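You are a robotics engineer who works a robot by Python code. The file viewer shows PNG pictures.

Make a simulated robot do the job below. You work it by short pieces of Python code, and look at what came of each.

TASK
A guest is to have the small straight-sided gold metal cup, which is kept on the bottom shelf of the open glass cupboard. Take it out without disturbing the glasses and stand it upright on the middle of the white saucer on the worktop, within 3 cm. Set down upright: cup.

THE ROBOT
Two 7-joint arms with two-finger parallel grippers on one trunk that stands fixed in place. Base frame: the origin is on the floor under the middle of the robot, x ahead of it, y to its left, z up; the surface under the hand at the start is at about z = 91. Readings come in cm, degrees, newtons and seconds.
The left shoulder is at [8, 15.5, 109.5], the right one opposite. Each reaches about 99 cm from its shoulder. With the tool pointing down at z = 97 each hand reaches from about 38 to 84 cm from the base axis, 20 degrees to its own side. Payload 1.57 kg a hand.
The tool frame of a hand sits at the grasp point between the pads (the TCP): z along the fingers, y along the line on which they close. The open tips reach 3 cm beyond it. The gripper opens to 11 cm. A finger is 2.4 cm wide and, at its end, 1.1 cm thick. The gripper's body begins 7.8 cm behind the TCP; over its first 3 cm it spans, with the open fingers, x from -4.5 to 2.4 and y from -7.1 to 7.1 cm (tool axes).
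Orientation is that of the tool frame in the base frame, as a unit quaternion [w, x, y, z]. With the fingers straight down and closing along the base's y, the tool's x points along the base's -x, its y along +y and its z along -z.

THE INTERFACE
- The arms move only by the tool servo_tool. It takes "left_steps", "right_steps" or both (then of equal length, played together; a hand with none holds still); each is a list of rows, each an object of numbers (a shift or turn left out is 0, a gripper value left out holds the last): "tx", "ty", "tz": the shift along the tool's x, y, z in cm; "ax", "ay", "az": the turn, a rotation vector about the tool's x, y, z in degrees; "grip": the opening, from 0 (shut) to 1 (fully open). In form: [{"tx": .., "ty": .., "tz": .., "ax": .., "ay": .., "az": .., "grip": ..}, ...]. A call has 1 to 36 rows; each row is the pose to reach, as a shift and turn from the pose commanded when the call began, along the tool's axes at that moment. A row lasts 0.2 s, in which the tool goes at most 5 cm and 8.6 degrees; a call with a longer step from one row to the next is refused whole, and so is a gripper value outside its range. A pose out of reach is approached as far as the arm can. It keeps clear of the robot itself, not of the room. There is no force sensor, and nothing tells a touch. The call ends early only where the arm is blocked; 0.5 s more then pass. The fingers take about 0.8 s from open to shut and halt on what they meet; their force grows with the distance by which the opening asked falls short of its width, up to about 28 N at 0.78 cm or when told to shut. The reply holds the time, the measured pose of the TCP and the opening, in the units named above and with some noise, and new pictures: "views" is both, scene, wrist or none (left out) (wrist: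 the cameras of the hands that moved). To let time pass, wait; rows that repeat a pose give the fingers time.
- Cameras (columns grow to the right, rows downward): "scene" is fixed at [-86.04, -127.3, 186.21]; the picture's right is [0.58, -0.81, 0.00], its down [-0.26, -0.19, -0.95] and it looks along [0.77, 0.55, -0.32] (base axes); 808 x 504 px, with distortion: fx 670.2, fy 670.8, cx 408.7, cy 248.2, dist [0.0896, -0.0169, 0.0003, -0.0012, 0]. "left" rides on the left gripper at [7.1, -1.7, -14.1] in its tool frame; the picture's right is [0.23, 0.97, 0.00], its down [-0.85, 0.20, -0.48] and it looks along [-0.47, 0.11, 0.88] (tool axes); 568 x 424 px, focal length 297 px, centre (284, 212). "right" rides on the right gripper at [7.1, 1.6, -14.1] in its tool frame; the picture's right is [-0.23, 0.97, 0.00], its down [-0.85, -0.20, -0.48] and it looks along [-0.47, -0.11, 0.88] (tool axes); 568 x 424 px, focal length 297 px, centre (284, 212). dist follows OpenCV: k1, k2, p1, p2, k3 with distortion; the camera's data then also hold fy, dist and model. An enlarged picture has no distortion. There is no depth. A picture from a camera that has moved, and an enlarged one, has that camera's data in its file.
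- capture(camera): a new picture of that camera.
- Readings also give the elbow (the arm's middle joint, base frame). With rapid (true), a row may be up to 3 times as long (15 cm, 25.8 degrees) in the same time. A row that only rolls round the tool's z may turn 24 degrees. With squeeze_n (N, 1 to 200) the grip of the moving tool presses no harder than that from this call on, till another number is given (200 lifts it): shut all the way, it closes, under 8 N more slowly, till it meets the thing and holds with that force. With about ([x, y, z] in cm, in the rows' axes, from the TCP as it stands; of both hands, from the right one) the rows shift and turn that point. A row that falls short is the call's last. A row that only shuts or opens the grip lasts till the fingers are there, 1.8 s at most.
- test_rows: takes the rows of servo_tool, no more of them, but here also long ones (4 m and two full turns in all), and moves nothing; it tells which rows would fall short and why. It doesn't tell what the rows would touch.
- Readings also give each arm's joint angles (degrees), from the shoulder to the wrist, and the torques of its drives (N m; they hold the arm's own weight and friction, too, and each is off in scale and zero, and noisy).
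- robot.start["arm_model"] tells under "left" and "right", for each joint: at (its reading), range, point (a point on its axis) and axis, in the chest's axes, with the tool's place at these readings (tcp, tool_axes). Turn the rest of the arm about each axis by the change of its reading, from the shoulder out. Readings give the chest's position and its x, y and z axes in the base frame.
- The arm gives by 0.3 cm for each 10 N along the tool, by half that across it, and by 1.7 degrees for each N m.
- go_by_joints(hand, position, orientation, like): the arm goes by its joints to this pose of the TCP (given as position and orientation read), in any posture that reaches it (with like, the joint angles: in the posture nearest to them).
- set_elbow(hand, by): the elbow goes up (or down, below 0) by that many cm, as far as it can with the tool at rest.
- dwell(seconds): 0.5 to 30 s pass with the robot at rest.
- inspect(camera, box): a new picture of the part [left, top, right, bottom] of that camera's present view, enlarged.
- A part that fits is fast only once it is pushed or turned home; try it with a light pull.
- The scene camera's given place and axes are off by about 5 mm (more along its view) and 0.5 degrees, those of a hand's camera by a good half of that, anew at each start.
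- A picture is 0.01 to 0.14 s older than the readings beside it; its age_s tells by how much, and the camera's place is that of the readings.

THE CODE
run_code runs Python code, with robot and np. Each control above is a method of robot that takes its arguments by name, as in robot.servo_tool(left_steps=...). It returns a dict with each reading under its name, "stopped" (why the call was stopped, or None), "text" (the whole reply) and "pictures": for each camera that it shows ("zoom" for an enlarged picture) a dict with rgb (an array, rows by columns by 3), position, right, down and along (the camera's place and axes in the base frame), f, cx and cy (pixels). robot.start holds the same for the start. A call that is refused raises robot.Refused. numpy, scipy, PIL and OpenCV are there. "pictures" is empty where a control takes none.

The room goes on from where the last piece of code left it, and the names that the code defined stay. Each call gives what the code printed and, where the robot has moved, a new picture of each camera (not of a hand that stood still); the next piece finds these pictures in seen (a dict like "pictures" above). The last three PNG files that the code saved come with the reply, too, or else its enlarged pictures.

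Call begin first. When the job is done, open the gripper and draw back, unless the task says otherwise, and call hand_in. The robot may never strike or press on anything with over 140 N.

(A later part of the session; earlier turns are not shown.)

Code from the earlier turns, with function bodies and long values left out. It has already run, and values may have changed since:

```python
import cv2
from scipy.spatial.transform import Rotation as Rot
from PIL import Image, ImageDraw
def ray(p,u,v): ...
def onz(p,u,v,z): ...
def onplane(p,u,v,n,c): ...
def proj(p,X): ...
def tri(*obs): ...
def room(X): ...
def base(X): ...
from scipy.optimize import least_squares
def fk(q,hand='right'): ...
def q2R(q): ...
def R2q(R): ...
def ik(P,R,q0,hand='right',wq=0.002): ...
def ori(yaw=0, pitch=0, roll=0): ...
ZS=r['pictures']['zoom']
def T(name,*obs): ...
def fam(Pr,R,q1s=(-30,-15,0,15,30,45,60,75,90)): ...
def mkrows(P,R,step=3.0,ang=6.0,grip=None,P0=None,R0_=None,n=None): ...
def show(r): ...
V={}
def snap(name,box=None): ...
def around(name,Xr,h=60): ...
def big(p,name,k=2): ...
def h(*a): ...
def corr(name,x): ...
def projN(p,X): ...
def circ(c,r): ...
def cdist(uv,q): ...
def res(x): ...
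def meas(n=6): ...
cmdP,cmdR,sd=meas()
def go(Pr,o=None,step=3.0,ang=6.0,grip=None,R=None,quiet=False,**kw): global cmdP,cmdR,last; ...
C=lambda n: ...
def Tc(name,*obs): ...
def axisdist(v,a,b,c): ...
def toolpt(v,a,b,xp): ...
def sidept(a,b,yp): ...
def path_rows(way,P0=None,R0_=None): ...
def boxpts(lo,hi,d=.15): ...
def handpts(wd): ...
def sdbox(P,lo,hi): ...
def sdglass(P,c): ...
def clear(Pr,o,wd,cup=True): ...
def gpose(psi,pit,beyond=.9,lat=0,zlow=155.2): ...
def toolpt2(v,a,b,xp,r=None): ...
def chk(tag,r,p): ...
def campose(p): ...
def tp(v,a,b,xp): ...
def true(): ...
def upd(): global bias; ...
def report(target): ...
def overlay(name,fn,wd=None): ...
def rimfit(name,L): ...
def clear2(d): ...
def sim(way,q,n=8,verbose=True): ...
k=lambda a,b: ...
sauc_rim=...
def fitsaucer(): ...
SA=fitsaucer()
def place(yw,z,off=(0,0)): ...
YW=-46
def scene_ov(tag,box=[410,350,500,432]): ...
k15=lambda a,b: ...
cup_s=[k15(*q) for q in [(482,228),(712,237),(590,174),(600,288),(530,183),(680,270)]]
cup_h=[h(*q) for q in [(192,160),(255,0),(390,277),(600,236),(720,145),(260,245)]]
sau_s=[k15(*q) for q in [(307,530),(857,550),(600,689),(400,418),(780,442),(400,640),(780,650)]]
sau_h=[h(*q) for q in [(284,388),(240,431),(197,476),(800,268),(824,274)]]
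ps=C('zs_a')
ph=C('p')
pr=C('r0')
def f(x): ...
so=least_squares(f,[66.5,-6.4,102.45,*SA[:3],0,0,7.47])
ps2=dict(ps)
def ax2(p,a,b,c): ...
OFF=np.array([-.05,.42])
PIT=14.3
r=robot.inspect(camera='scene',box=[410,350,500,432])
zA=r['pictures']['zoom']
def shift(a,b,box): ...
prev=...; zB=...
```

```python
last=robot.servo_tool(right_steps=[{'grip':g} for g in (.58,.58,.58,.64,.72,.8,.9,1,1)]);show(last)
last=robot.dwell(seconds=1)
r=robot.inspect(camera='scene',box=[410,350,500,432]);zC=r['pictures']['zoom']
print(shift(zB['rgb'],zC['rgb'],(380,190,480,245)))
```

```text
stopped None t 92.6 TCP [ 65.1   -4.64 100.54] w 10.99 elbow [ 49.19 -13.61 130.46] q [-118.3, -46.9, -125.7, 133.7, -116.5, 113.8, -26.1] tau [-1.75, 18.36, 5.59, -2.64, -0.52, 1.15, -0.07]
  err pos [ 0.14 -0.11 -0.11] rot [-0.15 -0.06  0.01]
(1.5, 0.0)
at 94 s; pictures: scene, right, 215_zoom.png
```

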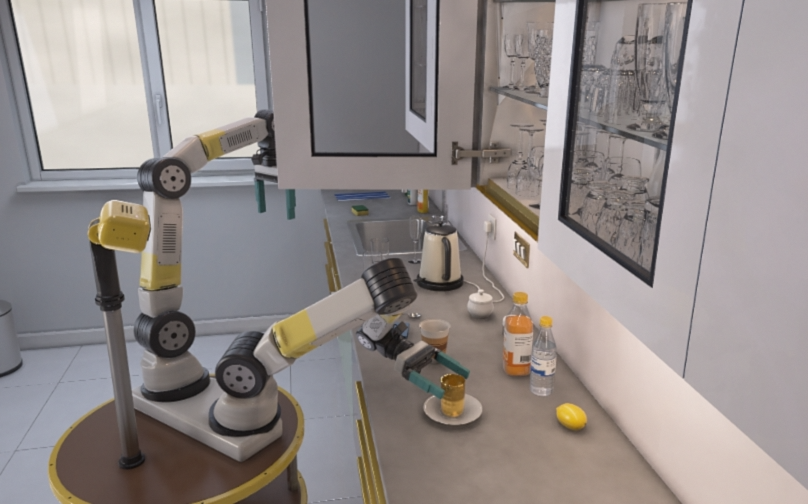

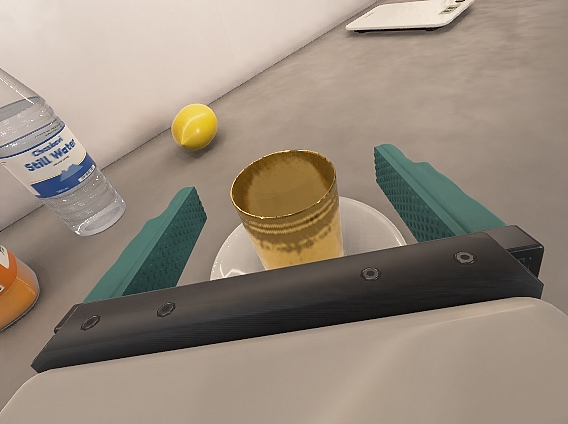

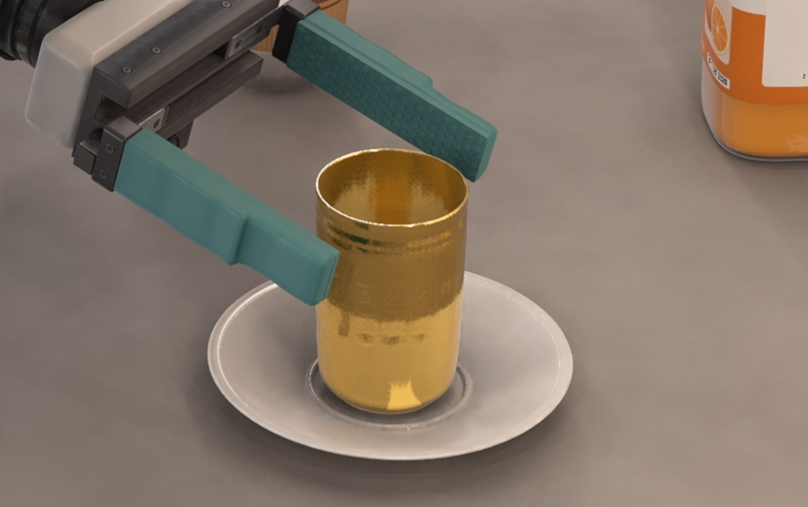

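```python
go(place(YW,107,OFF),(YW,PIT,0),step=.8)
go([63,-3,120],(-42,30,0),step=1.5,ang=2.5)
go([58,-2,126],(-40,50,0),step=1.5,ang=3)
last=robot.dwell(seconds=2)
r=robot.inspect(camera='scene',box=[410,350,500,432]);zD=r['pictures']['zoom'];Image.fromarray(zD['rgb']).save('end_cup.png')
print('cup shift since release',shift(zC['rgb'],zD['rgb'],(380,190,460,245)),'saucer',shift(zA['rgb'],zD['rgb'],(480,300,590,440)))
r=robot.inspect(camera='scene',box=[480,120,570,210]);zE=r['pictures']['zoom']
print('glass feet',shift(ZS['rgb'],zE['rgb'],(310,21,520,80)),'hinge',shift(ZS['rgb'],zE['rgb'],(25,120,260,250)))
Image.fromarray(np.hstack([ZS['rgb'][:,150:560],zE['rgb'][:,150:560]])).save('before_after.png')
around('end',[66.5,-6.1,96],70);big(V['end'],'end',1)
```

```text
stopped None t 95.5 TCP [ 64.99  -4.43 106.85] w 10.99 elbow [ 44.84 -14.35 135.4 ] q [-114.4, -37.8, -118.4, 133.6, -111.3, 109.8, -32.7] tau [-1.41, 15.89, 5.18, -3.79, -0.59, 1.14, -0.07]
  err pos [ 0.03  0.1  -0.15] rot [-0.04 -0.18 -0.01]
stopped None t 97.9 TCP [ 63.    -3.03 119.96] w 10.99 elbow [ 29.76 -16.79 144.7 ] q [-77.4, -17.8, -76.2, 124.8, -87.5, 87.4, -60.5] tau [-0.9, 7.33, 4.32, -6.94, -1.03, 0.64, -0.05]
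  err pos [-0.   -0.03 -0.04] rot [ 0.04  0.09 -0.16]
stopped None t 99.8 TCP [ 58.03  -1.99 125.8 ] w 10.99 elbow [ 29.88 -23.45 142.08] q [-68.2, -28.4, -53.0, 112.7, -69.6, 99.1, -77.1] tau [-0.61, 7.7, 5.0, -7.02, -0.77, 0.19, -0.06]
  err pos [ 0.03  0.01 -0.2 ] rot [ 0.08 -0.21 -0.23]
cup shift since release (-0.0, -0.0) saucer (-0.0, 0.0)
glass feet (-0.0, -0.0) hinge (0.1, 0.0)
at 102 s; pictures: scene, right, end_cup.png, before_after.png, end.png
```

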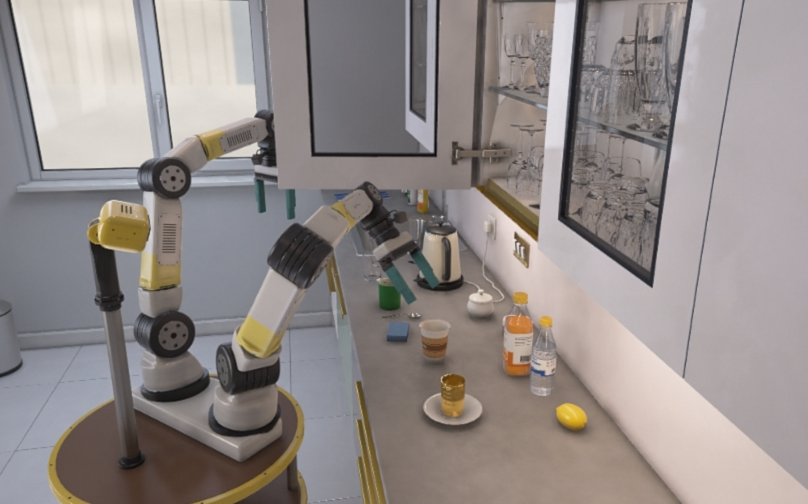

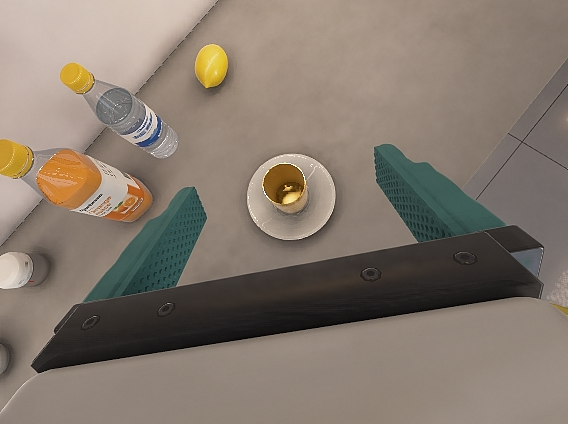

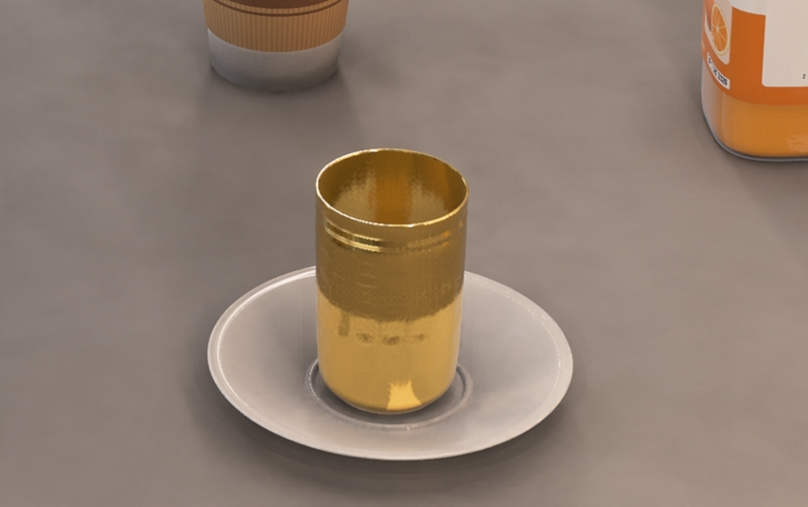

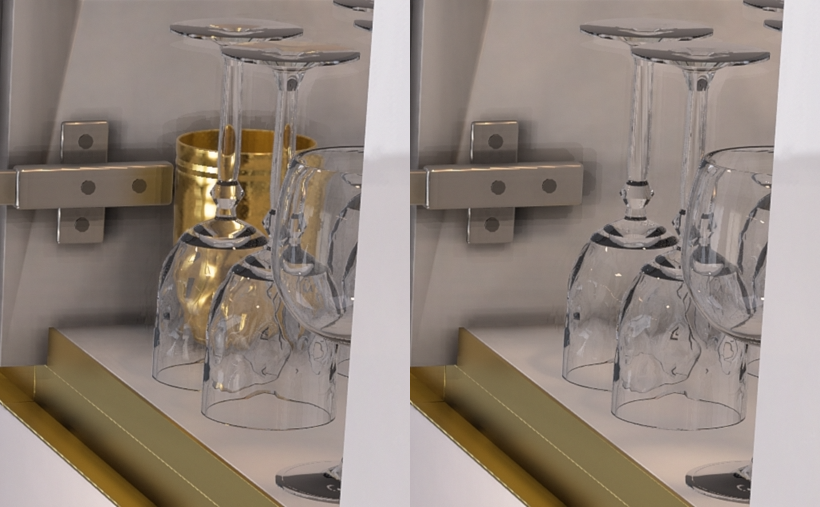

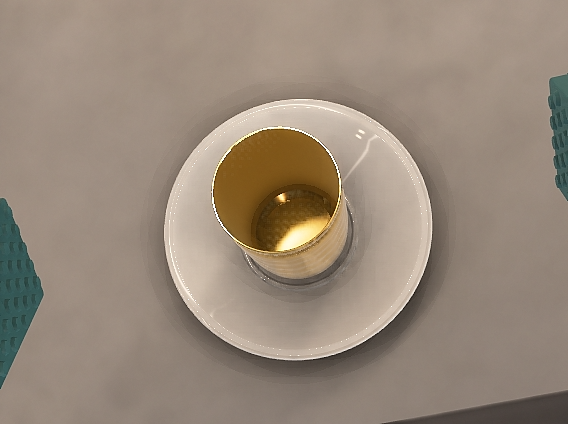

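```python
p=C('end')
def fitc(L,z,r0):
    so=least_squares(lambda x:[cdist(projN(p,circ([x[0],x[1],z],x[2])),np.array(q)) for q in L],[66.5,-6.1,r0]);return so.x
a=fitc([(212,190),(342,190),(277,127),(277,254)],100.65,3);b=fitc([(164,230),(433,230),(298,99),(298,360)],92.96,7.4)
print(a,b,'distance',np.linalg.norm(a[:2]-b[:2]))
```

```text
[66.47 -6.11  3.09] [66.56 -6.17  7.46] distance 0.10691608135662496
at 102 s; pictures: none, as the robot has not moved
```

Request:
hand_in()

```text
Handed in.
```

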